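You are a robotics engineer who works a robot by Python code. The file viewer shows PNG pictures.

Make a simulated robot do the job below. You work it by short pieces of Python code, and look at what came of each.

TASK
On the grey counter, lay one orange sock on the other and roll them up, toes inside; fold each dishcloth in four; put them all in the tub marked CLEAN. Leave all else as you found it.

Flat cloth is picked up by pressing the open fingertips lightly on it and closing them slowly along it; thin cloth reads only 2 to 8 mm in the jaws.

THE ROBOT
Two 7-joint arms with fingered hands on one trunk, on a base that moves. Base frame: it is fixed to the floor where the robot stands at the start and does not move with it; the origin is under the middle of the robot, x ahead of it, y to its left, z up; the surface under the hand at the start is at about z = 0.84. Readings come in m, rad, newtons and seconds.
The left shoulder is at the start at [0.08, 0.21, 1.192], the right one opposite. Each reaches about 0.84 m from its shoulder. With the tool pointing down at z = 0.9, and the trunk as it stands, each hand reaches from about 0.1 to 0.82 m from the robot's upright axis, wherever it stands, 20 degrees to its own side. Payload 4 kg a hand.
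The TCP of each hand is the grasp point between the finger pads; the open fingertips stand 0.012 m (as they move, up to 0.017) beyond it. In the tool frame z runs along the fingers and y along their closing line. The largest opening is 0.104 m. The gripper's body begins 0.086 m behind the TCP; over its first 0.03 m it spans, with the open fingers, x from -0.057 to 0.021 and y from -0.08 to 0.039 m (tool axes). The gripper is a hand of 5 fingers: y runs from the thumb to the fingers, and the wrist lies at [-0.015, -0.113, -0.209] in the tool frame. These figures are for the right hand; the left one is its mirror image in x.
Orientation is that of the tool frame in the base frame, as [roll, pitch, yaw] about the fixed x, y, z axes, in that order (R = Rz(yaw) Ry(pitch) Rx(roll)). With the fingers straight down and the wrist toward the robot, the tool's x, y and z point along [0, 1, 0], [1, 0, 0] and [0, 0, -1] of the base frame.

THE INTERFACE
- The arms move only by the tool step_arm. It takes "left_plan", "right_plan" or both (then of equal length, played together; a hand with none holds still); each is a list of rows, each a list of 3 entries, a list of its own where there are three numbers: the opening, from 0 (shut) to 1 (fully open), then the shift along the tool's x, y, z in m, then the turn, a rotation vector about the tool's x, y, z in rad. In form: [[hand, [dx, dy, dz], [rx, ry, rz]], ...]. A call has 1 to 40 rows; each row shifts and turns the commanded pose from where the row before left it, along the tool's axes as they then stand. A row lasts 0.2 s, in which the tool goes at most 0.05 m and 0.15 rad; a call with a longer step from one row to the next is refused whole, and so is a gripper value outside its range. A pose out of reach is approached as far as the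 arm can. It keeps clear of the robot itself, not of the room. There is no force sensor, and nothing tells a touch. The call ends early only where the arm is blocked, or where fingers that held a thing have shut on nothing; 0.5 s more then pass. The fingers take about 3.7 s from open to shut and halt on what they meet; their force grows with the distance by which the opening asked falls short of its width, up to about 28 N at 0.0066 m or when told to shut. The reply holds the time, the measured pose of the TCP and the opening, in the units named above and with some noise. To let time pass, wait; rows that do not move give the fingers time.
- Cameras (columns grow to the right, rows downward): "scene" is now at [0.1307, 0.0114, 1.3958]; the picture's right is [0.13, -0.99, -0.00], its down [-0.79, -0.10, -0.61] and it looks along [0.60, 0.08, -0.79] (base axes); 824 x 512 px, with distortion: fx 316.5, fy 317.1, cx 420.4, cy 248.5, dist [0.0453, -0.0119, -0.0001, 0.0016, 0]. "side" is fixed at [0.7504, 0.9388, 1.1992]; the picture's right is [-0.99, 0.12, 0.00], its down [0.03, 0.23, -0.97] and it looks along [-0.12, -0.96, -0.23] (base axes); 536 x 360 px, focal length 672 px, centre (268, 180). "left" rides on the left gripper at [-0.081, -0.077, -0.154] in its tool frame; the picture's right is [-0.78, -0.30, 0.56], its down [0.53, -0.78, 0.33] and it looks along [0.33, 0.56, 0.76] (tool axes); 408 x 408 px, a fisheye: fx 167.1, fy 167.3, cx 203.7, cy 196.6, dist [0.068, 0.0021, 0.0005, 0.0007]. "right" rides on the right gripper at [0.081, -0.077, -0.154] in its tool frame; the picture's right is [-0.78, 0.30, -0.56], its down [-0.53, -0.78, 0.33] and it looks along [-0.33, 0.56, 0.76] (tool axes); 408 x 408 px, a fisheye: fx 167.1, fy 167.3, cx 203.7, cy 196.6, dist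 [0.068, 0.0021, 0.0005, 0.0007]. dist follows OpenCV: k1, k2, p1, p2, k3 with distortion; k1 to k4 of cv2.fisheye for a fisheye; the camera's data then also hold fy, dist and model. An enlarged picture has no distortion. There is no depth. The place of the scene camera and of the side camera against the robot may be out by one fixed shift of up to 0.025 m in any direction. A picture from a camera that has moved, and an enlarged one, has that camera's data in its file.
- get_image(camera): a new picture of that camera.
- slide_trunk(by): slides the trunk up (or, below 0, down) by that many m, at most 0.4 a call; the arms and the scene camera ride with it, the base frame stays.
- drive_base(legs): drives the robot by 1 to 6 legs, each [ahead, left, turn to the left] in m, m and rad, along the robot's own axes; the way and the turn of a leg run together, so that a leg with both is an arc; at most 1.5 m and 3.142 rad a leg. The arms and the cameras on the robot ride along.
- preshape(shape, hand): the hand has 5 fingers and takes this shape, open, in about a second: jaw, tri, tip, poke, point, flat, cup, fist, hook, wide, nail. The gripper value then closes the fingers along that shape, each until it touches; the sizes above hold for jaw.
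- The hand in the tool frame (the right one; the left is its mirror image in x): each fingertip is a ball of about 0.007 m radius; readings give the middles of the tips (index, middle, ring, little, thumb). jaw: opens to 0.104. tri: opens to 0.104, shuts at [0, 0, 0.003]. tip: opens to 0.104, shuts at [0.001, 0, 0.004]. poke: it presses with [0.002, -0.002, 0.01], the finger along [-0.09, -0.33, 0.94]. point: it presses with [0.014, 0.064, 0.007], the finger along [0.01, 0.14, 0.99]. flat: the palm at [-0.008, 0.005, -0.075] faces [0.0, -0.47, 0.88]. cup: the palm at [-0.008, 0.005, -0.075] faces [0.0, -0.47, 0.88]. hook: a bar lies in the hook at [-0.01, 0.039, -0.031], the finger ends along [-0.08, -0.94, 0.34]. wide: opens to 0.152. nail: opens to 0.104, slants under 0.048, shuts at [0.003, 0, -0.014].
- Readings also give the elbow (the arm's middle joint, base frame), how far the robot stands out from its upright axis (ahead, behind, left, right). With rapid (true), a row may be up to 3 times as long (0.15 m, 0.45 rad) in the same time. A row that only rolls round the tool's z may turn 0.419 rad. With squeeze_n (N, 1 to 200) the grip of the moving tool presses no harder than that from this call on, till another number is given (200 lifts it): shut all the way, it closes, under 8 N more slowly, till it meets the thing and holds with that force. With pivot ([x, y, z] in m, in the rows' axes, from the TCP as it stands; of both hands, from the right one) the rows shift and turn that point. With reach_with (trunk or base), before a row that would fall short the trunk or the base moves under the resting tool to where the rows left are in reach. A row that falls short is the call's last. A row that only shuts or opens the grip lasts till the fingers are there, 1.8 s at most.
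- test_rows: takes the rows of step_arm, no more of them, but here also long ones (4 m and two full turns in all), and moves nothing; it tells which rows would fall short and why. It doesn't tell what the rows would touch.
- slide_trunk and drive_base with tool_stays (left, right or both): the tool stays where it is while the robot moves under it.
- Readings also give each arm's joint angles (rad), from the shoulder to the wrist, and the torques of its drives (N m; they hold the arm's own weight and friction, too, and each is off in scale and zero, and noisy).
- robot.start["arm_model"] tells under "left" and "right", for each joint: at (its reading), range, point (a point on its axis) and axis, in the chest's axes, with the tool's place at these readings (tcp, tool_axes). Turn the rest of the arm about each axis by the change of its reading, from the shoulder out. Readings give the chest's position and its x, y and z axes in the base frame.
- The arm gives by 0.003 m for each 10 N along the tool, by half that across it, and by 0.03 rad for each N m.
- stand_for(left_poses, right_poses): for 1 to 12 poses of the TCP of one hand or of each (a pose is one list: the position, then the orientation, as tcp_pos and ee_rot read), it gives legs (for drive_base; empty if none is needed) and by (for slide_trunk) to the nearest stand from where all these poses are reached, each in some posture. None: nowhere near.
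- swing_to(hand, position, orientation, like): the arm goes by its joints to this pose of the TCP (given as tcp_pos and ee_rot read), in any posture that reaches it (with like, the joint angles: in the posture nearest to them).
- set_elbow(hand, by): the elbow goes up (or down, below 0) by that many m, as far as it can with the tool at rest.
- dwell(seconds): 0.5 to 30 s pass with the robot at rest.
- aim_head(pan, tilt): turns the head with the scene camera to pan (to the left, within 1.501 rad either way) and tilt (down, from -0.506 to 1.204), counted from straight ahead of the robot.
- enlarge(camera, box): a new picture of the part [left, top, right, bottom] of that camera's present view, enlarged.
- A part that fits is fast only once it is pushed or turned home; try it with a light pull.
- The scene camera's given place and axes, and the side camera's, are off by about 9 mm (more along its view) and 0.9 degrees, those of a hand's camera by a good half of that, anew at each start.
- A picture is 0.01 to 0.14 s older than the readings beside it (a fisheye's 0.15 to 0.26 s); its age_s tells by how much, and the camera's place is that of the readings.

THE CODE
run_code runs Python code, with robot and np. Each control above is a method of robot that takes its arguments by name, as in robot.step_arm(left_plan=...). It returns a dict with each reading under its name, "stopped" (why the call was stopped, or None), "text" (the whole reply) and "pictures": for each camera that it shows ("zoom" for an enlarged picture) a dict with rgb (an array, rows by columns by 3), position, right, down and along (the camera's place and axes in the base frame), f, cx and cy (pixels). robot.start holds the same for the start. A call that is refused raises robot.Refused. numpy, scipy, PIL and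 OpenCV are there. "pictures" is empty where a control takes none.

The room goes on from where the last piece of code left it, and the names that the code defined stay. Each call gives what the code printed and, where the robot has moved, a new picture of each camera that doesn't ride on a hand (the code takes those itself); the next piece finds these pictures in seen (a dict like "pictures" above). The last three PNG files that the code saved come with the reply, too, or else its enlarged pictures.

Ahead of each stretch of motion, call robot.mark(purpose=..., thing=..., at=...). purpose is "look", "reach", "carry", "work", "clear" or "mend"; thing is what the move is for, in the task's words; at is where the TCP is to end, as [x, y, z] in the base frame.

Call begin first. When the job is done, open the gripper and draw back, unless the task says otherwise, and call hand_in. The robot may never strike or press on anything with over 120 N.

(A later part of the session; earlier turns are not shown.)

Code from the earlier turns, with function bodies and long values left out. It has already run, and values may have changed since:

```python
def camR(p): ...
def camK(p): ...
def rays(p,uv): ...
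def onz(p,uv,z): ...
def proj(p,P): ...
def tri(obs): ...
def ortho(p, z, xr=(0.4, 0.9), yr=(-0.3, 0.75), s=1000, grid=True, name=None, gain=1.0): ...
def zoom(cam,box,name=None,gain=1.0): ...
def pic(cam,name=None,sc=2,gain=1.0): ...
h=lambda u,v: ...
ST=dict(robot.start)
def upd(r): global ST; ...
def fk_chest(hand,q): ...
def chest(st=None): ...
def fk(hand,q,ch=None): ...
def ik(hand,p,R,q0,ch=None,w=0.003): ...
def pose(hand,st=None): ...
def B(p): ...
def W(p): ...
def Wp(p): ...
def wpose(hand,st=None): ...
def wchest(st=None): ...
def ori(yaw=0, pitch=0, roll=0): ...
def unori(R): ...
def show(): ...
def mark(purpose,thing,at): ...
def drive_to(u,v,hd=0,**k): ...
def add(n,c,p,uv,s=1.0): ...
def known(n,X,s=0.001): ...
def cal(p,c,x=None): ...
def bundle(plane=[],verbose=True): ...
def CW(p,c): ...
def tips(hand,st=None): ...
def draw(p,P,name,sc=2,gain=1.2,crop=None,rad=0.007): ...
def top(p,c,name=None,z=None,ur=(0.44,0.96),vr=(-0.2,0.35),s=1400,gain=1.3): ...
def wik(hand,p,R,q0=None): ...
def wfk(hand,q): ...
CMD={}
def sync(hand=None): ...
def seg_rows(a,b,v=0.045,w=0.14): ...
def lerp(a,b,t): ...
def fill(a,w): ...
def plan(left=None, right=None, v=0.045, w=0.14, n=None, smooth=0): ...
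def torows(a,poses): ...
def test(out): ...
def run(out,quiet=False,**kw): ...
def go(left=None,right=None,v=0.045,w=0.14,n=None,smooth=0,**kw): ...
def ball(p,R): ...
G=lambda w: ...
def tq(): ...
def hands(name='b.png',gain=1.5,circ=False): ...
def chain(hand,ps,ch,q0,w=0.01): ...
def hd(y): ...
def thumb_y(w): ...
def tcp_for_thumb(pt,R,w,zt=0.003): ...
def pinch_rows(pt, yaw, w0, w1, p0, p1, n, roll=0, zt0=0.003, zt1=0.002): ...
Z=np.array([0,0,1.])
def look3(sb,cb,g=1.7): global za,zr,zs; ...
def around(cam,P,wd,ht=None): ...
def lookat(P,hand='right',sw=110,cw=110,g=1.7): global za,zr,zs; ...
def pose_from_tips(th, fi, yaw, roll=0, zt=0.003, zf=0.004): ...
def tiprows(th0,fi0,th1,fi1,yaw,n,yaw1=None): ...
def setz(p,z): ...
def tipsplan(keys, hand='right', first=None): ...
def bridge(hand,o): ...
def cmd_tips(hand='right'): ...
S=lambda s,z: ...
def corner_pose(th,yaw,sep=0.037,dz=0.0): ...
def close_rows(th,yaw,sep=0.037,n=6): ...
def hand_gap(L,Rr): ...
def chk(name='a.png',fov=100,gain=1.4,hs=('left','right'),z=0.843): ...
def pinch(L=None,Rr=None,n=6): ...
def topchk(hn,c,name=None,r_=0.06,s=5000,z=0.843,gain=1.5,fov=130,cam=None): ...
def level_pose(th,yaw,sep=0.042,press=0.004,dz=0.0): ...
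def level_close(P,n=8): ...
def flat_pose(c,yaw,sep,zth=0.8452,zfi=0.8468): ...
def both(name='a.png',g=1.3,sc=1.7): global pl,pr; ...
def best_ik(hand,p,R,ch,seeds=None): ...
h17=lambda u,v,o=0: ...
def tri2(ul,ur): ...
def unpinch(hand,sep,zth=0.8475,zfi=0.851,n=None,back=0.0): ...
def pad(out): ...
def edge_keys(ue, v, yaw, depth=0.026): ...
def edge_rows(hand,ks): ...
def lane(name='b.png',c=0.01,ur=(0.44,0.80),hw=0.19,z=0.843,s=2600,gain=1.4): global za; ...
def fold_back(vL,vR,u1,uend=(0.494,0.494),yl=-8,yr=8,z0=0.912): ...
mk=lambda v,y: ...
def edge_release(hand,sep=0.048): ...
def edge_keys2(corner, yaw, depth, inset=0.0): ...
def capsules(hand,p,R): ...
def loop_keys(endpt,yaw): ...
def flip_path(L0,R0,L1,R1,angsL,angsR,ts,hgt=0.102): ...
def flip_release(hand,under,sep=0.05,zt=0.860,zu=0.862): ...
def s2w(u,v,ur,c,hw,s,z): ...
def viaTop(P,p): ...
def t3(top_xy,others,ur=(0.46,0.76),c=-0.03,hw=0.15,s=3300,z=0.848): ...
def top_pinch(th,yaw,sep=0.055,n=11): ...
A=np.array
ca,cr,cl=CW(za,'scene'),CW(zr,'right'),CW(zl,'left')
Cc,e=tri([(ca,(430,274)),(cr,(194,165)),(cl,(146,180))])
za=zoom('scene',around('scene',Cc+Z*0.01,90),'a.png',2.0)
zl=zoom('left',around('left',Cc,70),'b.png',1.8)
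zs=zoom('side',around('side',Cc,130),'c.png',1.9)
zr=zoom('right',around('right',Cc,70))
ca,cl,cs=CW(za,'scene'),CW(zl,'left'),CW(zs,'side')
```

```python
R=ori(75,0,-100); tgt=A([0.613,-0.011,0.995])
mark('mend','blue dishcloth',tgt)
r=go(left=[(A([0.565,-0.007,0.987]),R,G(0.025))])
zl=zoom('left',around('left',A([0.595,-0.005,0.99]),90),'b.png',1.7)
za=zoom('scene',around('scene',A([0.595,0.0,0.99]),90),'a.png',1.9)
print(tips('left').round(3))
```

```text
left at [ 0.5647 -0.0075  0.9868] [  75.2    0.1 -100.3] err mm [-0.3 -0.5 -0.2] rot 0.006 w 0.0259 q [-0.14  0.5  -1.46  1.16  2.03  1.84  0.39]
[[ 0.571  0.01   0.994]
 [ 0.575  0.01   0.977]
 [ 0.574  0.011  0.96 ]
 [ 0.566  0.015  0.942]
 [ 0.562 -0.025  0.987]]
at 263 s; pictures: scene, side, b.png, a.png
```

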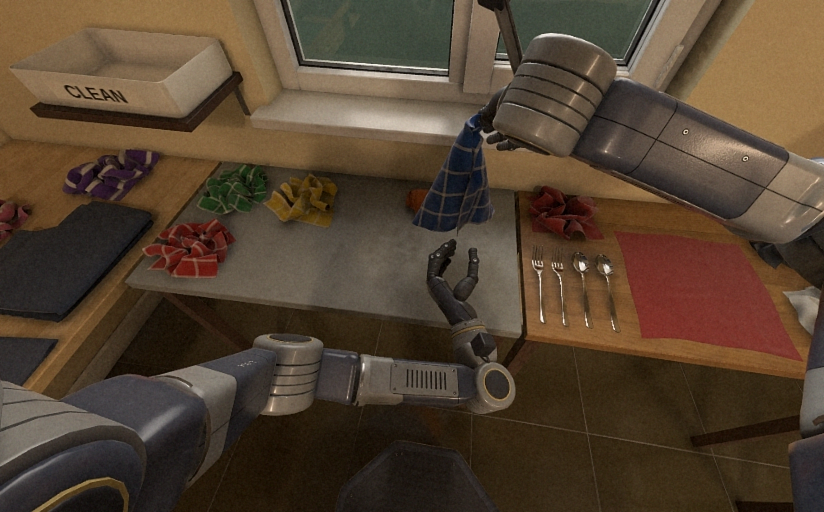

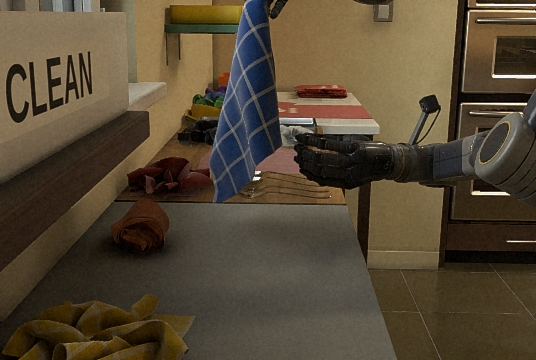

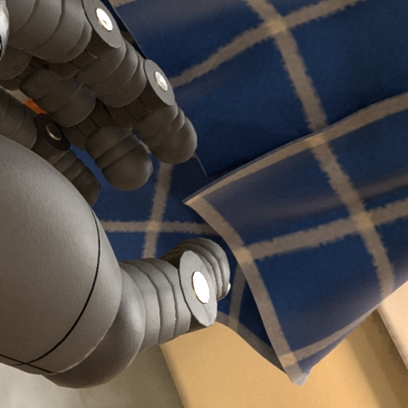

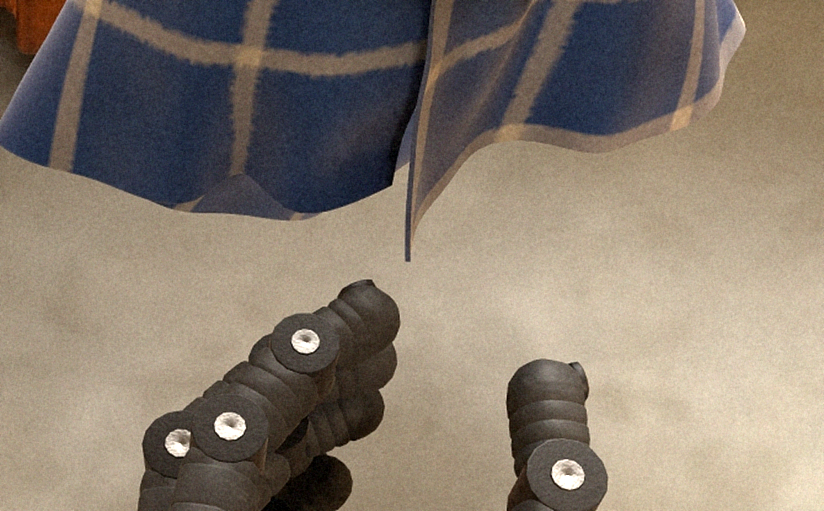

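```python
r=go(left=[(A([0.600,-0.0095,0.983]),R,G(0.025)),(A([0.610,-0.013,0.989]),R,G(0.020)),(A([0.614,-0.010,0.995]),R,G(0.010))],n=[2,2,2])
zl=zoom('left',around('left',A([0.612,-0.008,0.995]),80),'b.png',1.7)
za=zoom('scene',around('scene',A([0.61,0.0,0.995]),80),'a.png',1.9)
print(tips('left').round(3))
```

```text
left at [ 0.614  -0.0095  0.9951] [  74.9    0.1 -100.1] err mm [0.  0.5 0.1] rot 0.003 w 0.0099 q [-0.18  0.55 -1.31  1.08  2.01  1.7   0.39]
[[ 0.62   0.002  1.001]
 [ 0.623  0.     0.985]
 [ 0.622  0.001  0.968]
 [ 0.613  0.005  0.95 ]
 [ 0.613 -0.022  0.996]]
at 267 s; pictures: scene, side, b.png, a.png
```

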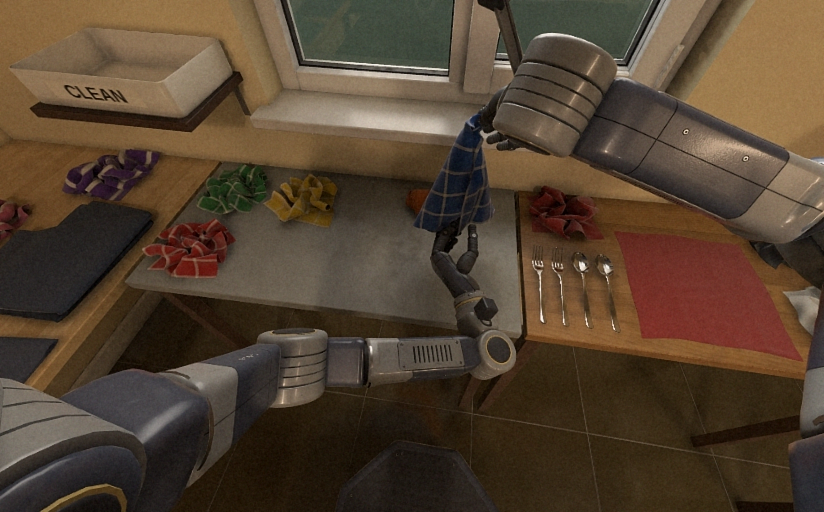

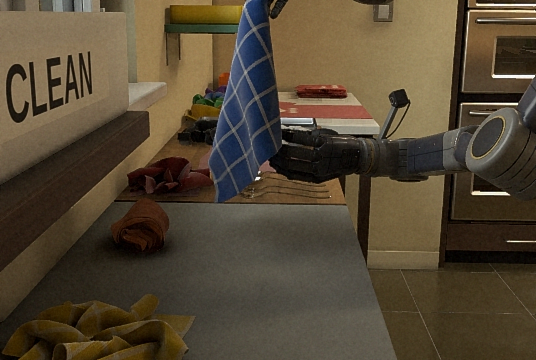

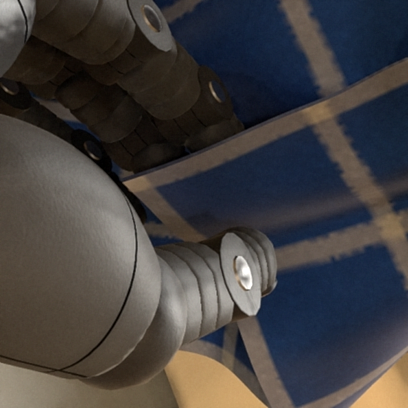

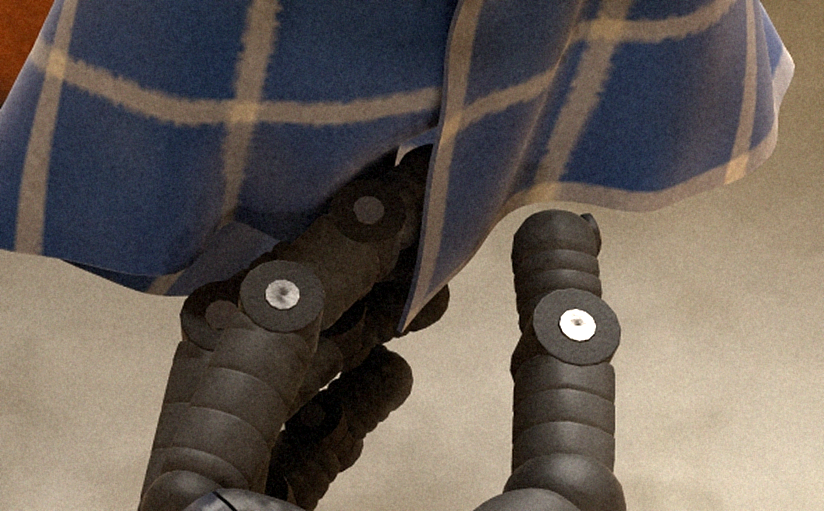

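```python
p=CMD['left'][0]
r=go(left=[(p+A([0,0.001,0.001]),R,0)],n=[1]); print(ST['left_gripper_width'])
out=plan(left=[(A([0.585,0.0,1.01]),ori(68,0,-92),0),(A([0.555,0.06,1.08]),ori(42,0,-65),0),(A([0.57,0.105,1.15]),ori(10,0,-35),0)],
         right=[(A([0.642,-0.02,1.20]),ori(-45,0,45),0),(A([0.635,-0.06,1.19]),ori(-42,0,45),0),(A([0.61,-0.095,1.16]),ori(-35,0,45),0)],smooth=1)
t=test(out); print(len(out['left']),t[:300]); print([float(hand_gap(l,r)) for l,r in zip(out['left'],out['right'])]); print([round(float(np.linalg.norm(l[0]-r[0])),3) for l,r in zip(out['left'],out['right'])])
if t.startswith('every'):
    mark('mend','blue dishcloth',out['left'][-1][0]); r=run(out)
    both('b.png')
    za=zoom('scene',around('scene',A([0.59,0.0,1.06]),260),'a.png',1.7)
```

```text
left at [ 0.6137 -0.0083  0.9965] [  74.9    0.1 -100.1] err mm [-0.3  0.7  0.5] rot 0.003 w 0.0 q [-0.18  0.55 -1.31  1.09  2.01  1.7   0.38]
0.0
13 left hand would fall short: row 8, 9, 10, 11, 12, 13 (row 8: joint 5 at its end (1 is at the shoulder); short by 0.009 m and 0.087 rad; another posture of the arm reaches the last pose; with reach_with the robot looks for a place from which the rows are in reach)
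left fingertips at the last pose, as
[0.153, 0.149, 0.145, 0.135, 0.127, 0.127, 0.131, 0.138, 0.143, 0.146, 0.148, 0.15, 0.155]
[0.202, 0.197, 0.189, 0.182, 0.178, 0.178, 0.179, 0.179, 0.178, 0.181, 0.186, 0.194, 0.204]
at 268 s; pictures: scene, side
```

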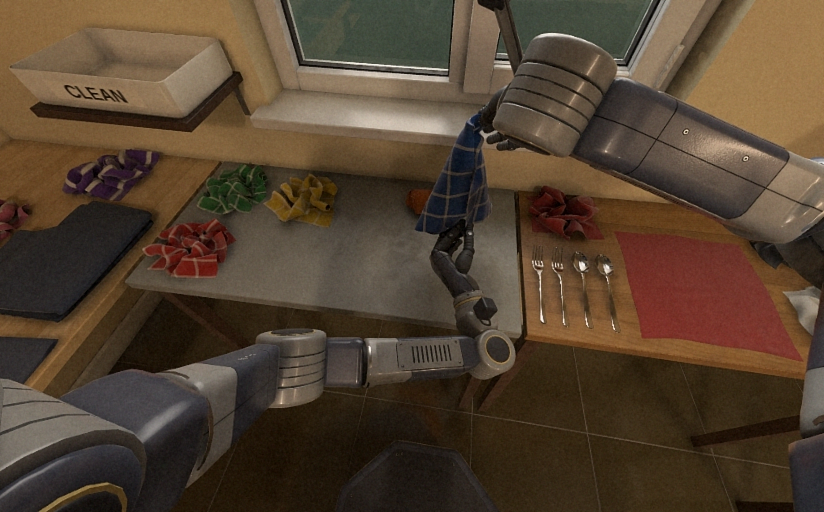

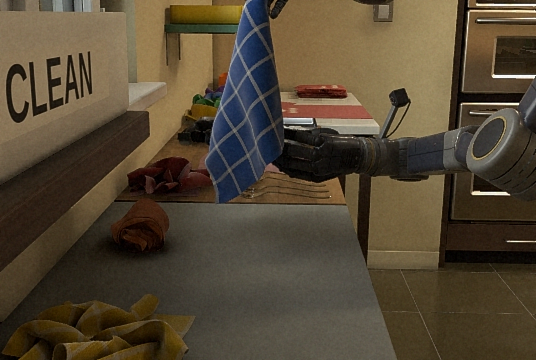

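```python
cands={
'a':[(A([0.585,0.01,1.01]),ori(60,0,-100),0),(A([0.565,0.07,1.06]),ori(5,0,-90),0),(A([0.57,0.10,1.11]),ori(-25,0,-60),0),(A([0.57,0.105,1.15]),ori(-15,0,-30),0)],
'b':[(A([0.585,0.01,1.01]),ori(60,0,-100),0),(A([0.565,0.07,1.06]),ori(15,0,-95),0),(A([0.57,0.10,1.11]),ori(-15,-15,-65),0),(A([0.57,0.105,1.15]),ori(-15,-10,-30),0)],
'c':[(A([0.585,0.01,1.01]),ori(60,0,-95),0),(A([0.565,0.07,1.05]),ori(20,0,-75),0),(A([0.57,0.10,1.09]),ori(-15,0,-55),0),(A([0.57,0.105,1.15]),ori(-15,0,-30),0)],
'd':[(A([0.585,0.01,1.01]),ori(60,0,-100),0),(A([0.565,0.07,1.06]),ori(0,0,-100),0),(A([0.57,0.10,1.11]),ori(-40,0,-65),0),(A([0.57,0.105,1.15]),ori(-25,0,-30),0)]}
rr_=[(A([0.642,-0.02,1.20]),ori(-45,0,45),0),(A([0.635,-0.06,1.19]),ori(-42,0,45),0),(A([0.62,-0.085,1.175]),ori(-38,0,45),0),(A([0.61,-0.095,1.16]),ori(-35,0,45),0)]
for k,c in cands.items():
    out=plan(left=c,right=rr_,smooth=1); t=test(out); print(k,len(out['left']),t[:200].replace('\n',' | '))
```

```text
a 19 left hand would fall short: row 13, 17, 18, 19 (row 13: the arm would meet the robot's body; short by 0.004 m and 0.052 rad; another posture of the arm reaches the last pose; with reach_with the robot
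b 19 left hand would fall short: row 14, 18, 19 (row 14: the arm would meet the robot's body; short by 0.004 m and 0.052 rad; another posture of the arm reaches the last pose; with reach_with the robot loo
c 18 left hand would fall short: row 18 (row 18: the arm would meet the robot's body; short by 0.006 m and 0.035 rad; another posture of the arm reaches the last pose; with reach_with the robot looks for a
d 22 left hand would fall short: row 18, 21, 22 (row 18: the arm would meet the robot's body; short by 0.005 m and 0.087 rad; another posture of the arm reaches the last pose; with reach_with the robot loo
at 270 s; pictures: scene, side
```

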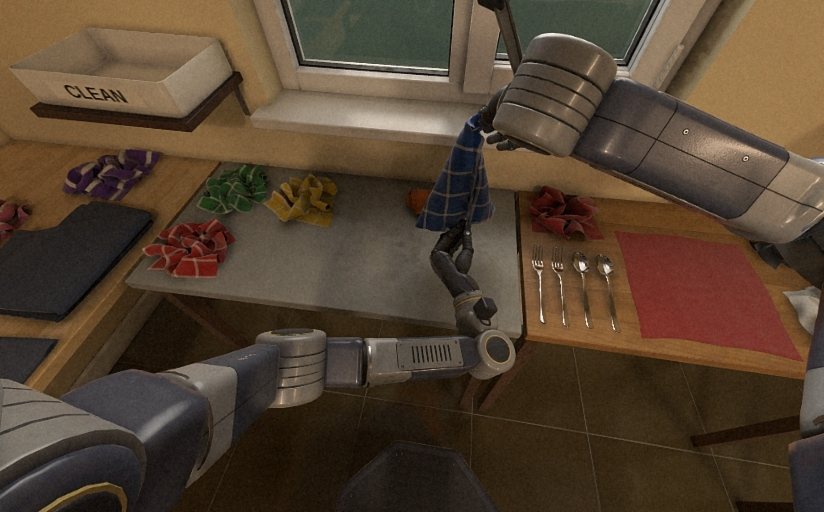

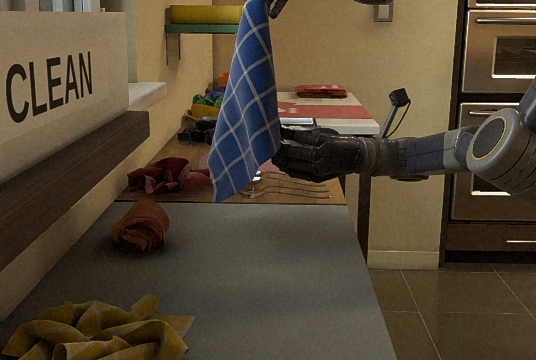

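```python
c=[(A([0.585,0.01,1.01]),ori(60,0,-95),0),(A([0.565,0.07,1.05]),ori(20,0,-75),0),(A([0.575,0.11,1.10]),ori(-12,0,-52),0)]
out=plan(left=c,right=[rr_[0],rr_[1],(A([0.615,-0.085,1.16]),ori(-35,0,45),0)],smooth=1); t=test(out); print(t[:100]); print([round(float(np.linalg.norm(l[0]-r[0])),3) for l,r in zip(out['left'],out['right'])])
if t.startswith('every'):
    mark('mend','blue dishcloth',out['left'][-1][0]); r=run(out); print(ST['left_elbow'] if 'left_elbow' in ST else [k for k in ST])
    both('b.png')
    za=zoom('scene',around('scene',A([0.59,0.0,1.04]),260),'a.png',1.7)
```

```text
every row is in reach
left fingertips at the last pose, as now bent (base frame): [[0.586, 0.019, 1.
[0.202, 0.199, 0.197, 0.194, 0.194, 0.195, 0.199, 0.201, 0.2, 0.198, 0.199, 0.203, 0.208]
left at [0.5751 0.1115 1.0996] [-12.   -0.2 -52. ] err mm [ 0.1  1.5 -0.4] rot 0.003 w 0.0 q [ 1.09  1.58 -1.78  1.75  2.31 -0.44  0.23]
right at [ 0.6165 -0.0845  1.1597] [-35.   -0.1  45.1] err mm [ 1.5  0.5 -0.3] rot 0.002 w 0.0014 q [ 0.83  1.37 -1.34  2.05  0.67 -1.34  2.04]
[0.347, 0.456, 1.279]
at 274 s; pictures: scene, side, b.png, a.png
```

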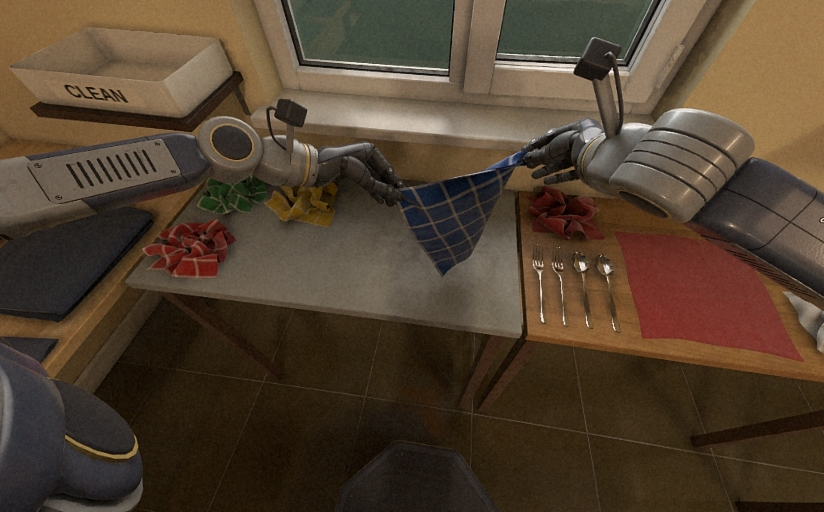

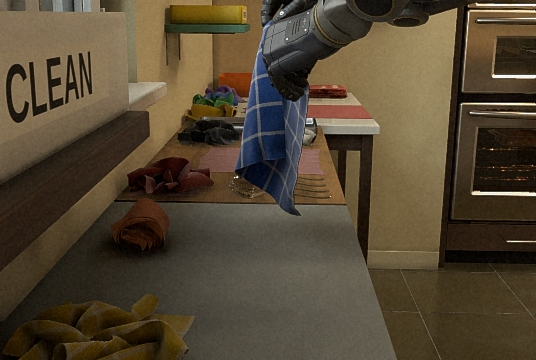

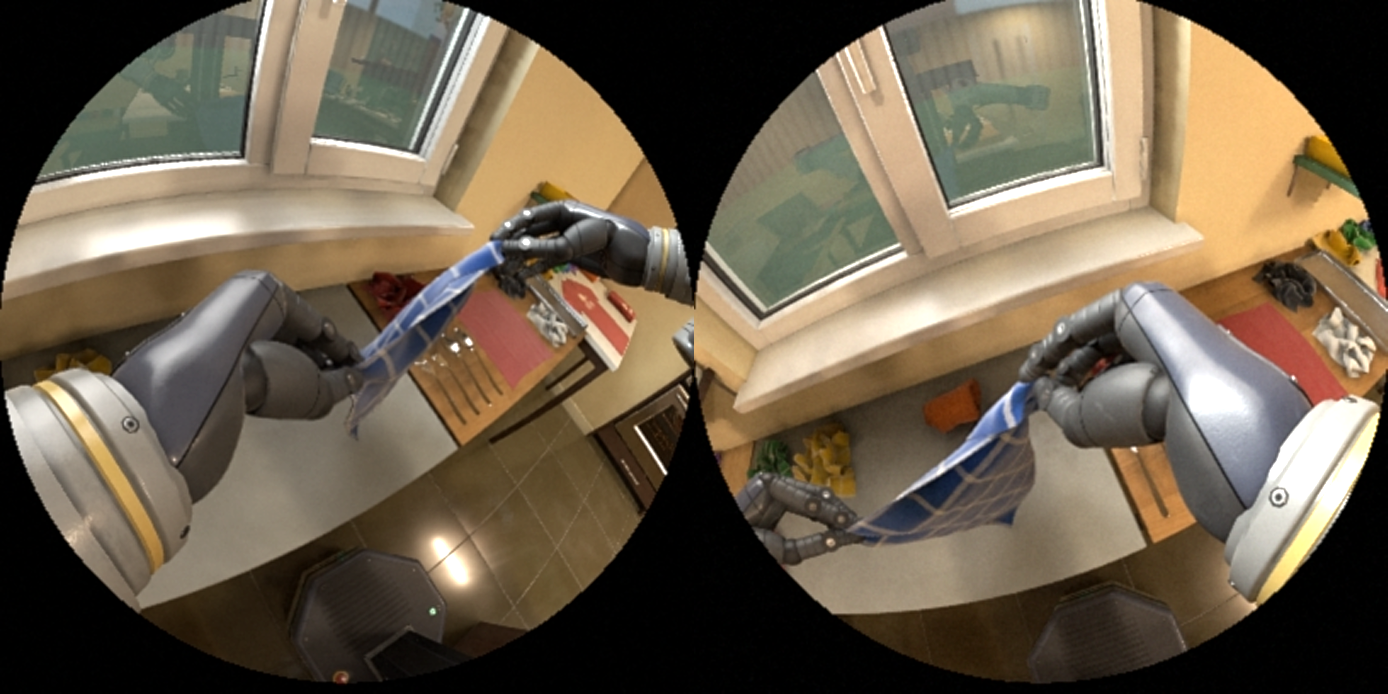

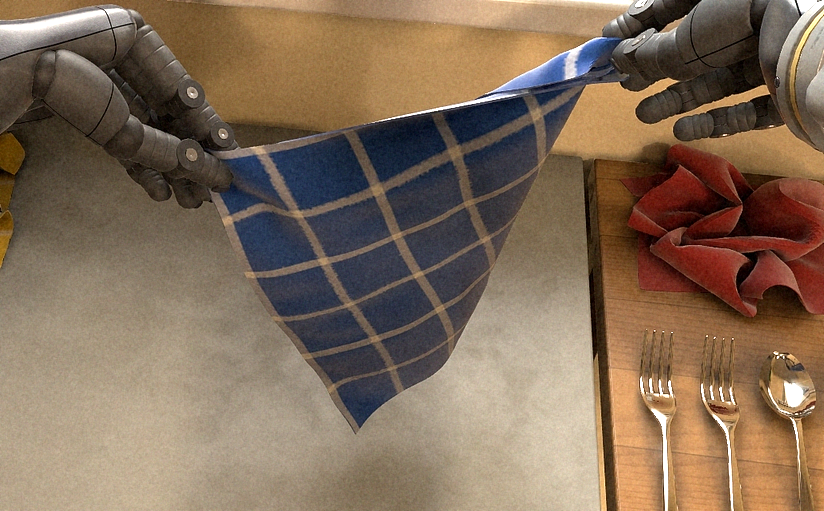

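```python
out=plan(left=[(A([0.585,0.09,1.16]),ori(-12,0,-40),0),(A([0.60,0.055,1.215]),ori(-12,0,-30),0)],
         right=[(A([0.61,-0.085,1.10]),ori(-25,0,52),0),(A([0.60,-0.05,1.04]),ori(-12,0,62),0)],smooth=1,n=[3,4])
o2=[(A([0.60,-0.052,1.038]),ori(-12,0,62),G(0.03)),(A([0.595,-0.09,1.03]),ori(-10,0,66),G(0.04)),(A([0.59,-0.125,1.015]),ori(-8,0,70),G(0.04))]
o2=[o2[0],lerp(o2[0],o2[1],.5),o2[1],o2[2]]
out['right']+=o2; out['left']+=[out['left'][-1]]*len(o2)
t=test(out); print(t[:200]); print([round(float(np.linalg.norm(l[0]-r[0])),3) for l,r in zip(out['left'],out['right'])]);print([float(hand_gap(l,r)) for l,r in zip(out['left'],out['right'])])
if t.startswith('every'):
    mark('mend','blue dishcloth',out['right'][-1][0]); r=run(out); robot.dwell(seconds=1.5)
    P=A([0.60,0.02,1.02])
    za=zoom('scene',around('scene',P,170),'a.png',1.9)
    zl=zoom('left',around('left',P,150),'b.png',1.6)
    zr=zoom('right',around('right',P,150),'c.png',1.7)
```

```text
every row is in reach
left fingertips at the last pose, as now bent (base frame): [[0.605, -0.042, 1.214], [0.603, -0.022, 1.207], [0.61, -0.009, 1.2], [0.619, 0.009, 1.204], [0.601, -0.032, 1.213]]
r
[0.193, 0.185, 0.183, 0.182, 0.183, 0.191, 0.204, 0.207, 0.221, 0.235, 0.269]
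[0.155, 0.149, 0.149, 0.149, 0.151, 0.159, 0.172, 0.175, 0.188, 0.202, 0.235]
left at [0.5998 0.0561 1.2152] [-12.   -0.2 -30.1] err mm [-0.2  1.1  0.2] rot 0.003 w 0.0 q [ 0.77  1.77 -1.32  1.67  1.67 -0.99  0.95]
right at [ 0.5908 -0.1237  1.0156] [-7.8 -0.2 69.9] err mm [0.8 1.3 0.6] rot 0.005 w 0.0374 q [ 1.19  1.39 -2.17  1.68  0.88  0.3   1.7 ]
at 281 s; pictures: scene, side, a.png, b.png, c.png
```

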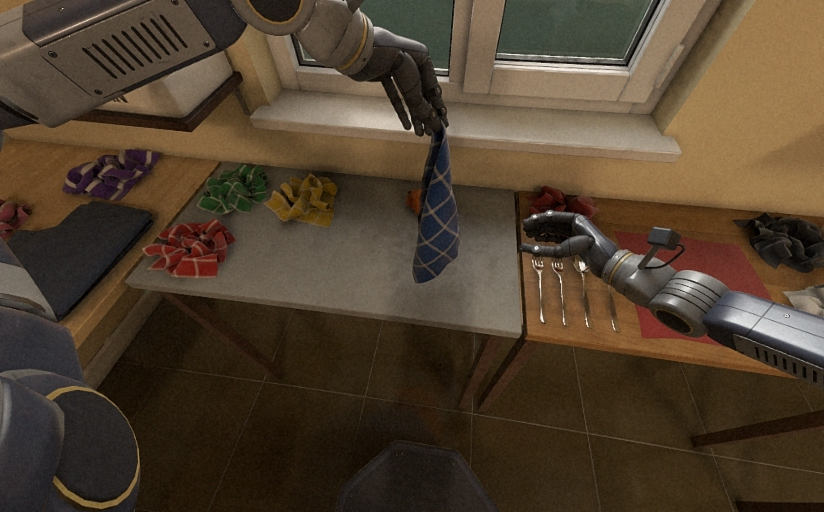

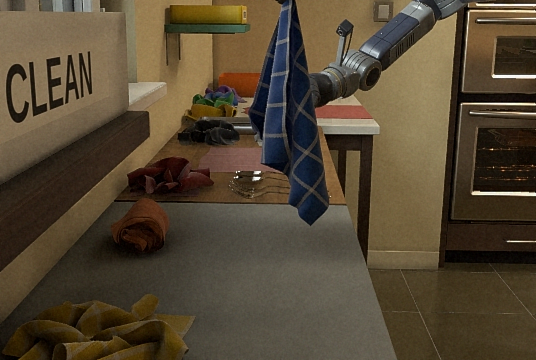

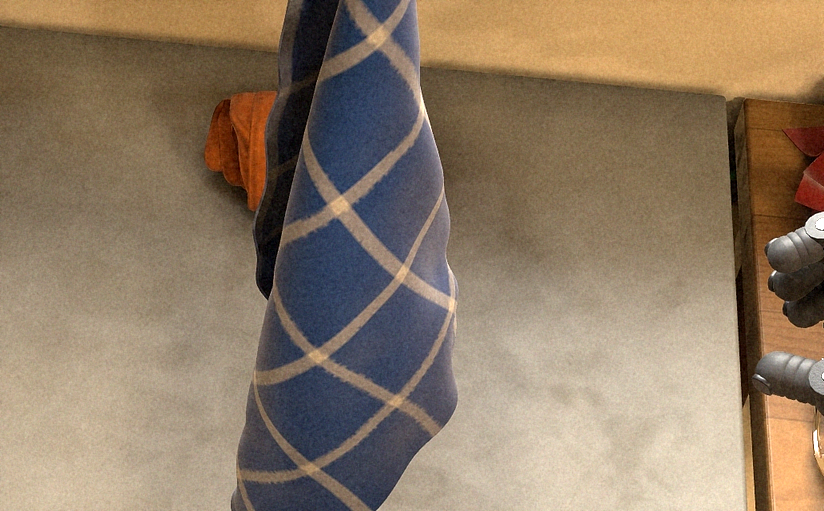

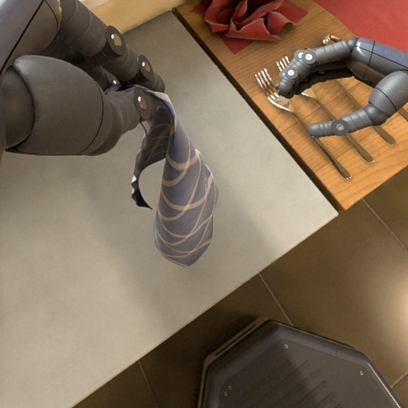

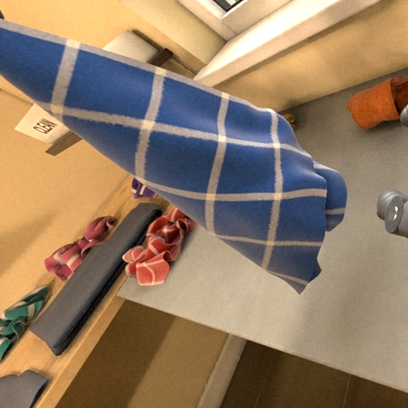

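```python
P=A([0.60,0.05,1.0])
zs=zoom('side',around('side',A([0.60,0.05,1.0]),240),'a.png',2.0)
zl=zoom('left',around('left',P,90),'b.png',1.7)
zr=zoom('right',around('right',P,170),'c.png',1.5)
za=zoom('scene',around('scene',P,170))
print(CW(zl,'left')['position'],CW(zr,'right')['position'])
```

```text
[0.524  0.0804 1.3859] [ 0.5044 -0.2233  1.1419]
at 282 s; pictures: a.png, b.png, c.png
```

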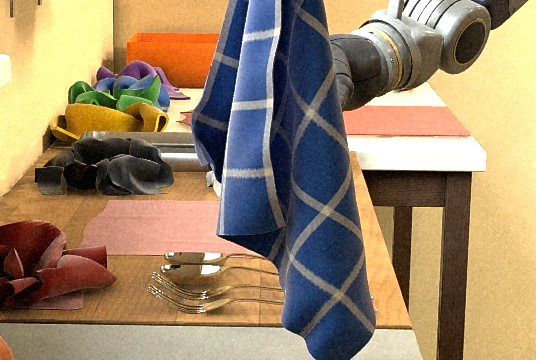

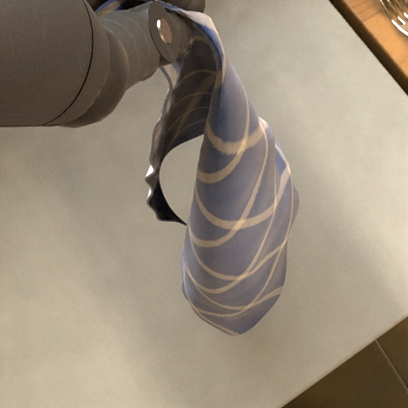

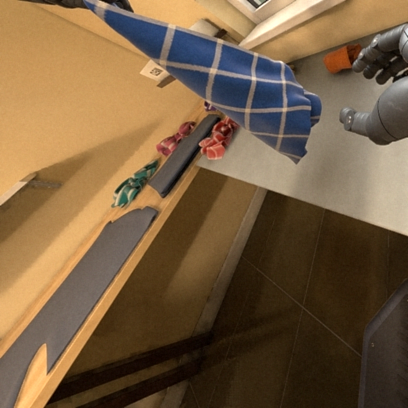

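```python
out=plan(left=[(A([0.555,0.065,1.225]),ori(-112,0,0),0)],right=[(A([0.59,-0.11,0.99]),ori(0,0,80),G(0.035))],n=[15])
t=test(out); print(t[:200]); print([float(hand_gap(l,r)) for l,r in zip(out['left'],out['right'])][-3:])
if t.startswith('every'):
    mark('mend','blue dishcloth',out['left'][-1][0]); r=run(out); robot.dwell(seconds=1.5)
    P=A([0.58,0.04,1.0])
    za=zoom('scene',around('scene',P,150),'a.png',1.9)
    zl=zoom('left',around('left',P,110),'b.png',1.6)
    zr=zoom('right',around('right',P,130),'c.png',1.7)
```

```text
every row is in reach
left fingertips at the last pose, as now bent (base frame): [[0.548, -0.018, 1.219], [0.57, -0.019, 1.223], [0.583, -0.029, 1.224], [0.595, -0.038, 1.237], [0.557, -0.015, 1.223]
[0.249, 0.25, 0.251]
left at [0.5547 0.0658 1.2247] [-112.4    0.     0. ] err mm [-0.3  0.8 -0.3] rot 0.007 w 0.0 q [ 0.4   1.68 -1.09  1.14  2.08 -1.75 -1.02]
right at [ 0.5912 -0.1088  0.9905] [ 0.1 -0.3 79.9] err mm [1.2 1.2 0.5] rot 0.006 w 0.035 q [ 1.03  1.32 -2.3   1.42  0.79  0.68  1.88]
at 287 s; pictures: scene, side, a.png, b.png, c.png
```

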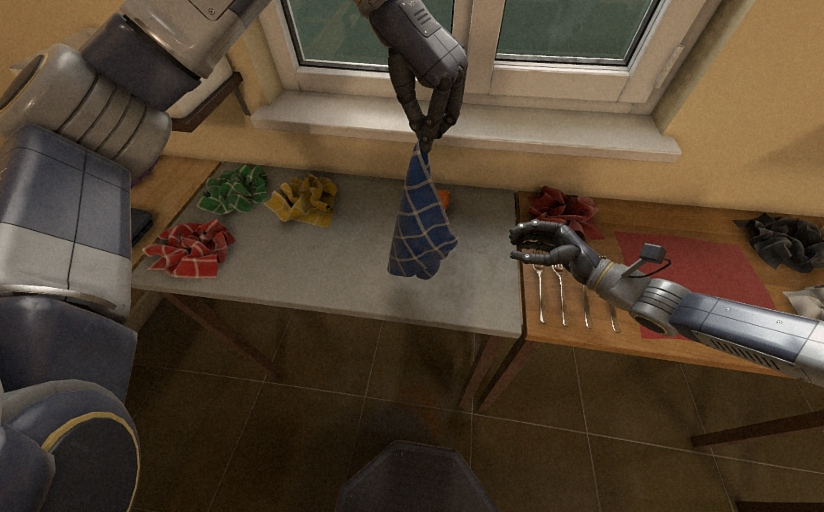

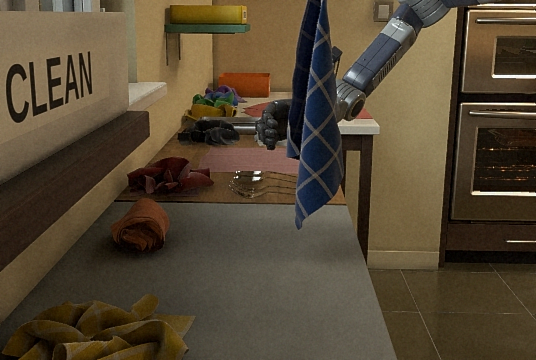

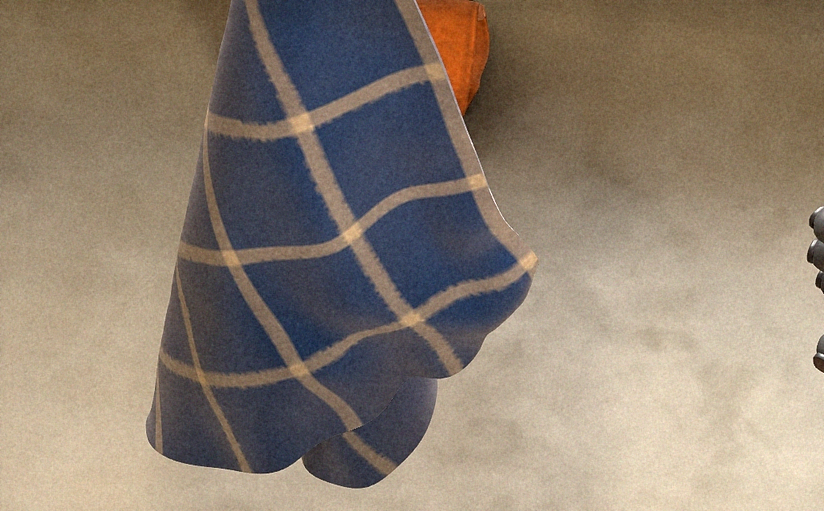

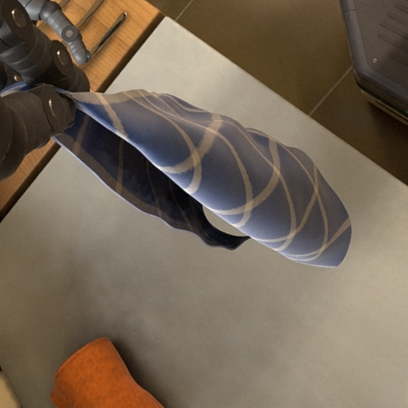

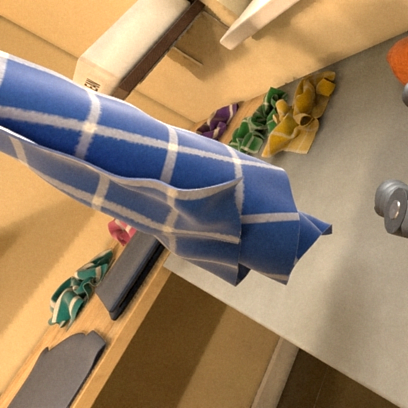

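```python
P=A([0.565,0.0,1.0])
za=zoom('scene',around('scene',P,80),'a.png',2.0)
zr=zoom('right',around('right',P,75),'c.png',1.5)
zs=zoom('side',around('side',P,170),'b.png',2.2)
```

```text
at 287 s; pictures: a.png, c.png, b.png
```

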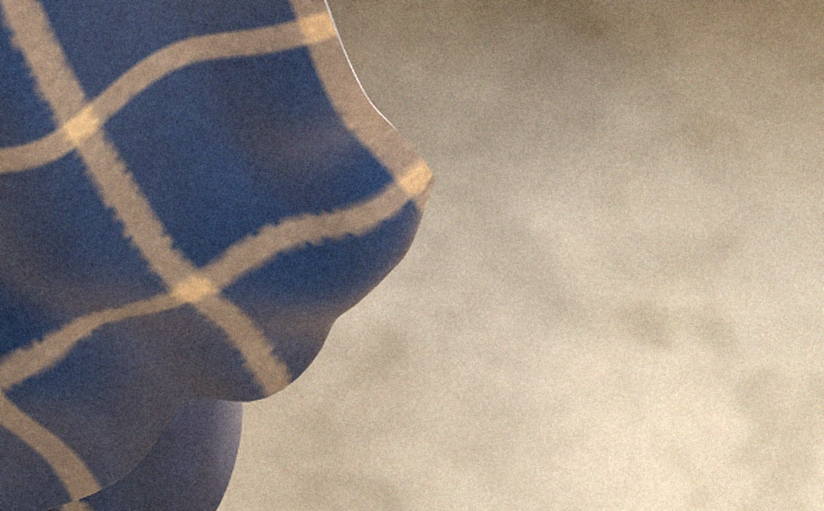

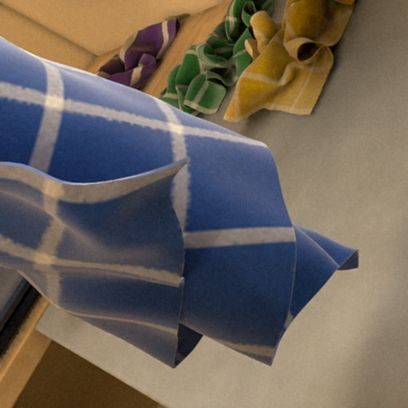

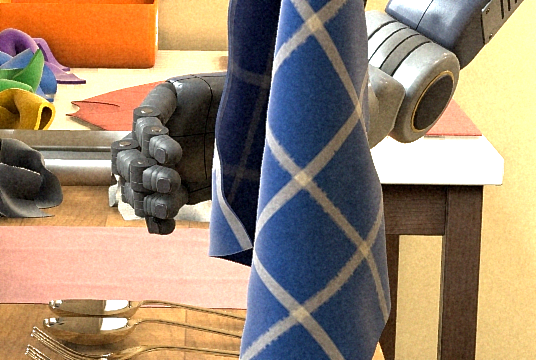

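```python
ca,cr=CW(za,'scene'),CW(zr,'right')
S1,e1=tri([(ca,(430,176)),(cr,(52,184))]); S2,e2=tri([(ca,(280,393)),(cr,(182,280))]); S3,e3=tri([(ca,(192,290)),(cr,(45,258))])
print(S1,e1,S2,e2,S3,e3,np.linalg.norm(S1-S3),np.linalg.norm(S2-S3))
d=rays(cr,(188,159))[0]; o=A(cr['position'])
for t in np.arange(0.24,0.31,0.01):
    X=o+d*t; print(round(t,2),X.round(4),np.linalg.norm(X-S1).round(4),np.linalg.norm(X-S2).round(4),proj(ca,X).round(0))
print(o)
```

```text
[0.5441 0.0016 1.0474] [0.0014, 0.0014] [0.5364 0.0217 0.9921] [0.0015, 0.0015] [0.5287 0.0383 1.0293] [0.0017, 0.0017] 0.04375220942189411 0.041501661805239294
0.24 [ 0.5615 -0.0153  1.0218] 0.0353 0.0537 [[518. 210.]]
0.25 [ 0.5633 -0.006   1.0187] 0.0353 0.0469 [[463. 207.]]
0.26 [0.565  0.0034 1.0156] 0.0381 0.0413 [[408. 204.]]
0.27 [0.5668 0.0127 1.0125] 0.0431 0.0377 [[354. 202.]]
0.28 [0.5686 0.0221 1.0095] 0.0496 0.0365 [[301. 199.]]
0.29 [0.5703 0.0314 1.0064] 0.0571 0.038 [[249. 197.]]
0.3 [0.5721 0.0408 1.0033] 0.0653 0.0419 [[197. 194.]]
0.31 [0.5738 0.0501 1.0002] 0.0739 0.0477 [[146. 192.]]
[ 0.5194 -0.2398  1.0956]
at 287 s; pictures: none, as the robot has not moved
```

```python
cs=CW(zs,'side')
for uv in[(268,147),(165,100),(295,235)]:
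    d=rays(cr,uv)[0]; print(uv,[(o+d*(u_-o[0])/d[0]).round(3) for u_ in(0.57,0.59)])
for uv in[(210,255),(214,150)]:
    d=rays(cs,uv)[0]; os_=A(cs['position']); print(uv,(os_+d*(0.06-os_[1])/d[1]).round(3))
R=ori(55,0,85); tgt=A([0.547,0.006,1.018])
out=plan(right=[(tgt-R[:,2]*0.05,R,G(0.034))]); t=test(out); print(t[:200])
if t.startswith('every'):
    mark('mend','blue dishcloth',tgt); r=run(out)
    P=A([0.565,0.0,1.015])
    za=zoom('scene',around('scene',P,90),'a.png',2.0)
    zr=zoom('right',around('right',P,90),'c.png',1.5)
    print(tips('right').round(3))
```

```text
(268, 147) [array([ 0.57 , -0.037,  1.01 ]), array([0.59 , 0.044, 0.976])]
(165, 100) [array([ 0.57 , -0.027,  1.04 ]), array([0.59 , 0.057, 1.018])]
(295, 235) [array([0.57 , 0.07 , 0.935]), array([0.59 , 0.192, 0.872])]
(210, 255) [0.594 0.06  0.975]
(214, 150) [0.593 0.06  1.025]
every row is in reach
right fingertips at the last pose, as now bent (base frame): [[0.593, -0.085, 1.028], [0.594, -0.086, 1.011], [0.599, -0.089, 0.995], [0.609, -0.098, 0.982], [0.559, -0.124, 1.02
right at [ 0.5891 -0.0212  1.0219] [55.2 -0.2 85.2] err mm [ 1.3  1.4 -0.5] rot 0.006 w 0.0333 q [ 0.18  1.2  -2.14  0.22  0.29  1.79  2.57]
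[[ 0.599  0.001  1.028]
 [ 0.599  0.     1.01 ]
 [ 0.605 -0.001  0.994]
 [ 0.618 -0.008  0.981]
 [ 0.572 -0.04   1.022]]
at 290 s; pictures: scene, side, a.png, c.png
```

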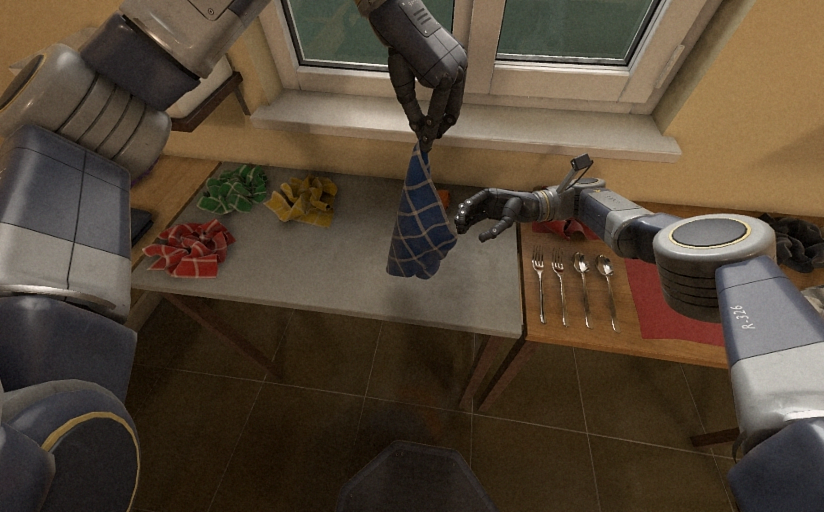

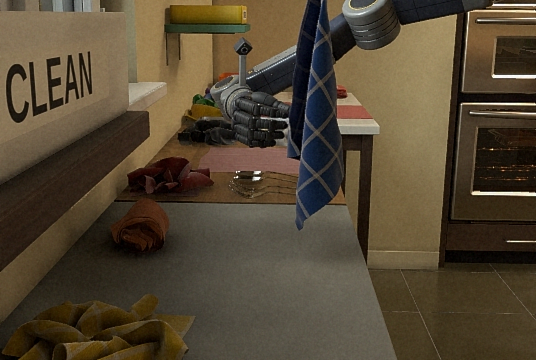

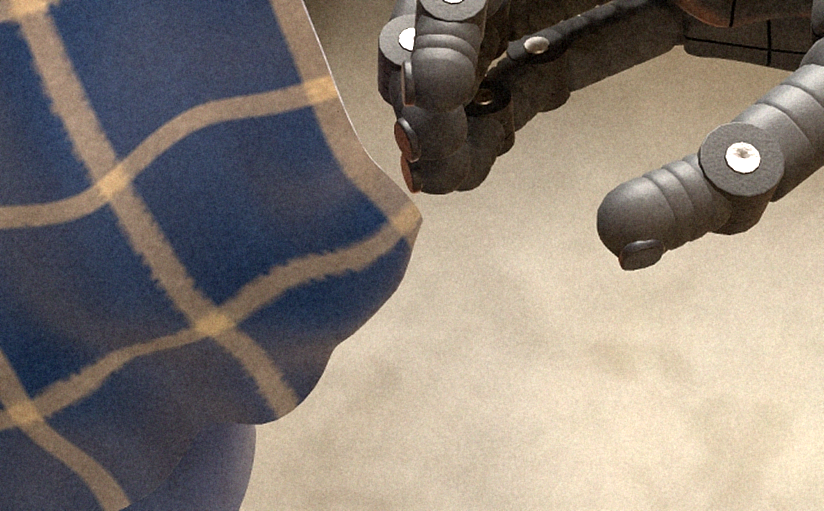

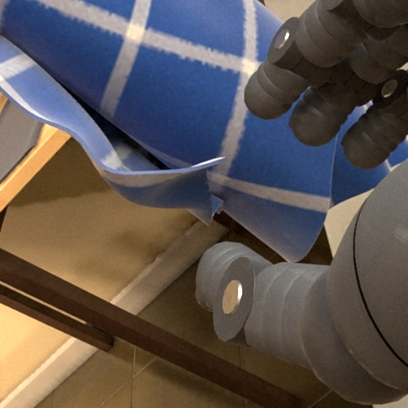

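```python
cr2=CW(zr,'right'); Bt,e=tri([(cr,(188,159)),(cr2,(224,158))]); print(Bt,e)
mid=(S1+S2)/2; dd=(mid-Bt)/np.linalg.norm(mid-Bt); pin=Bt+dd*0.019; print(pin)
R=ori(55,0,85); tgt=pin-R[:,2]*0.003+R[:,0]*0.001
out=plan(right=[(tgt-R[:,2]*0.02+R[:,1]*0.001,R,G(0.034)),(tgt,R,G(0.026)),(tgt,R,G(0.008))],n=[2,2,3])
t=test(out); print(tgt,t[:100])
if t.startswith('every'):
    r=run(out)
    zr=zoom('right',around('right',tgt,80),'c.png',1.5); za=zoom('scene',around('scene',tgt,80),'a.png',2.0)
```

```text
[0.5675 0.0164 1.0112] [0.0001, 0.0001]
[0.5497 0.0133 1.0168]
[0.552  0.0116 1.0181] every row is in reach
right fingertips at the last pose, as now bent (base frame): [[0.562, -0.047, 
right at [0.5526 0.012  1.0182] [55.2 -0.2 85.2] err mm [0.5 0.3 0.1] rot 0.006 w 0.0046 q [ 0.3   1.26 -2.15  0.62  0.25  1.54  2.5 ]
at 294 s; pictures: scene, side, c.png, a.png
```

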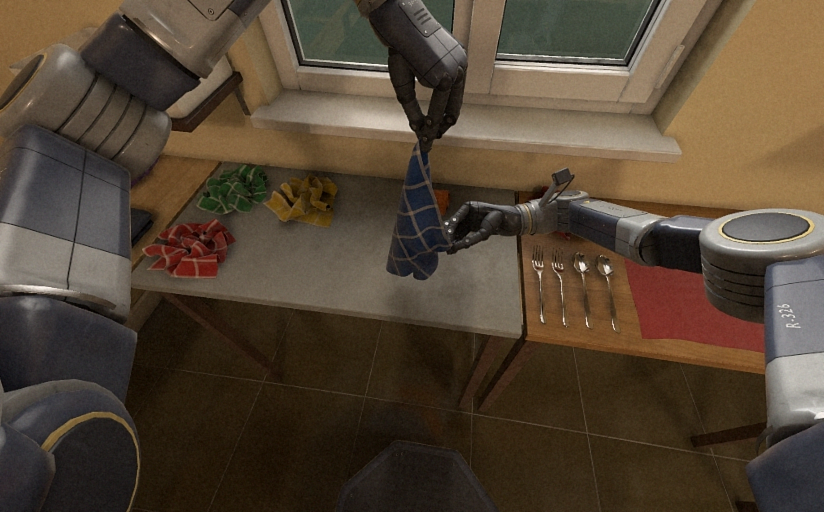

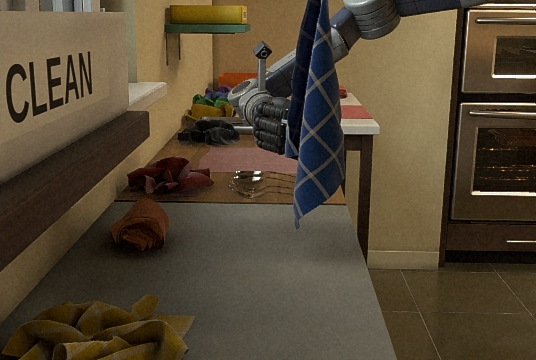

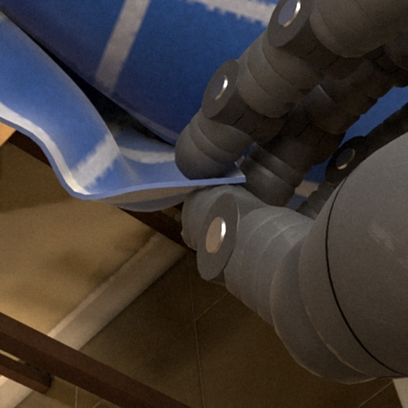

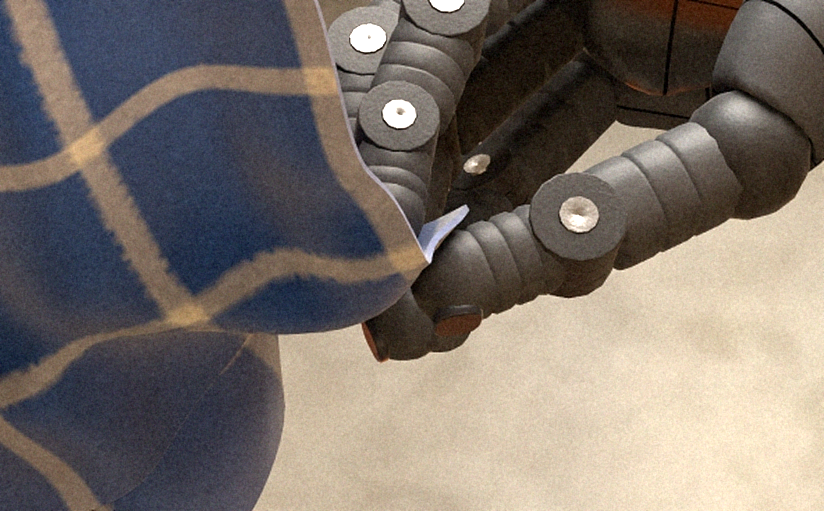

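```python
r=go(right=[(CMD['right'][0],CMD['right'][1],0)],n=[1])
VC=0.013
out=plan(left=[(A([0.555,0.085,1.205]),ori(-75,0,-8),0),(A([0.535,0.115,1.165]),ori(-35,0,-18),0),(A([0.475,VC+0.115,1.125]),ori(-10,0,-15),0)],
         right=[(A([0.56,-0.045,1.055]),ori(18,0,72),0),(A([0.535,-0.09,1.11]),ori(-5,0,50),0),(A([0.475,VC-0.115,1.125]),ori(10,0,15),0)],smooth=1)
t=test(out); print(len(out['left']),t[:250]); print([round(float(np.linalg.norm(l[0]-r[0])),3) for l,r in zip(out['left'],out['right'])]);print(min(float(hand_gap(l,r)) for l,r in zip(out['left'],out['right'])))
if t.startswith('every'):
    mark('work','blue dishcloth',out['right'][-1][0]); r=run(out)
    both('b.png'); za=zoom('scene',around('scene',A([0.475,VC,1.02]),330),'a.png',1.7)
```

```text
right at [0.5526 0.0119 1.0183] [55.2 -0.2 85.2] err mm [0.5 0.3 0.2] rot 0.006 w 0.001 q [ 0.3   1.26 -2.15  0.62  0.25  1.54  2.5 ]
16 right hand would fall short: row 10, 11, 12, 13, 14, 15, 16 (row 10: the arm would meet the robot's body; short by 0.012 m and 0.087 rad; another posture of the arm reaches the last pose; with reach_with the robot looks for a place from which the row
[0.207, 0.202, 0.199, 0.198, 0.197, 0.196, 0.195, 0.196, 0.2, 0.205, 0.211, 0.215, 0.218, 0.221, 0.225, 0.23]
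0.126
at 297 s; pictures: scene, side
```

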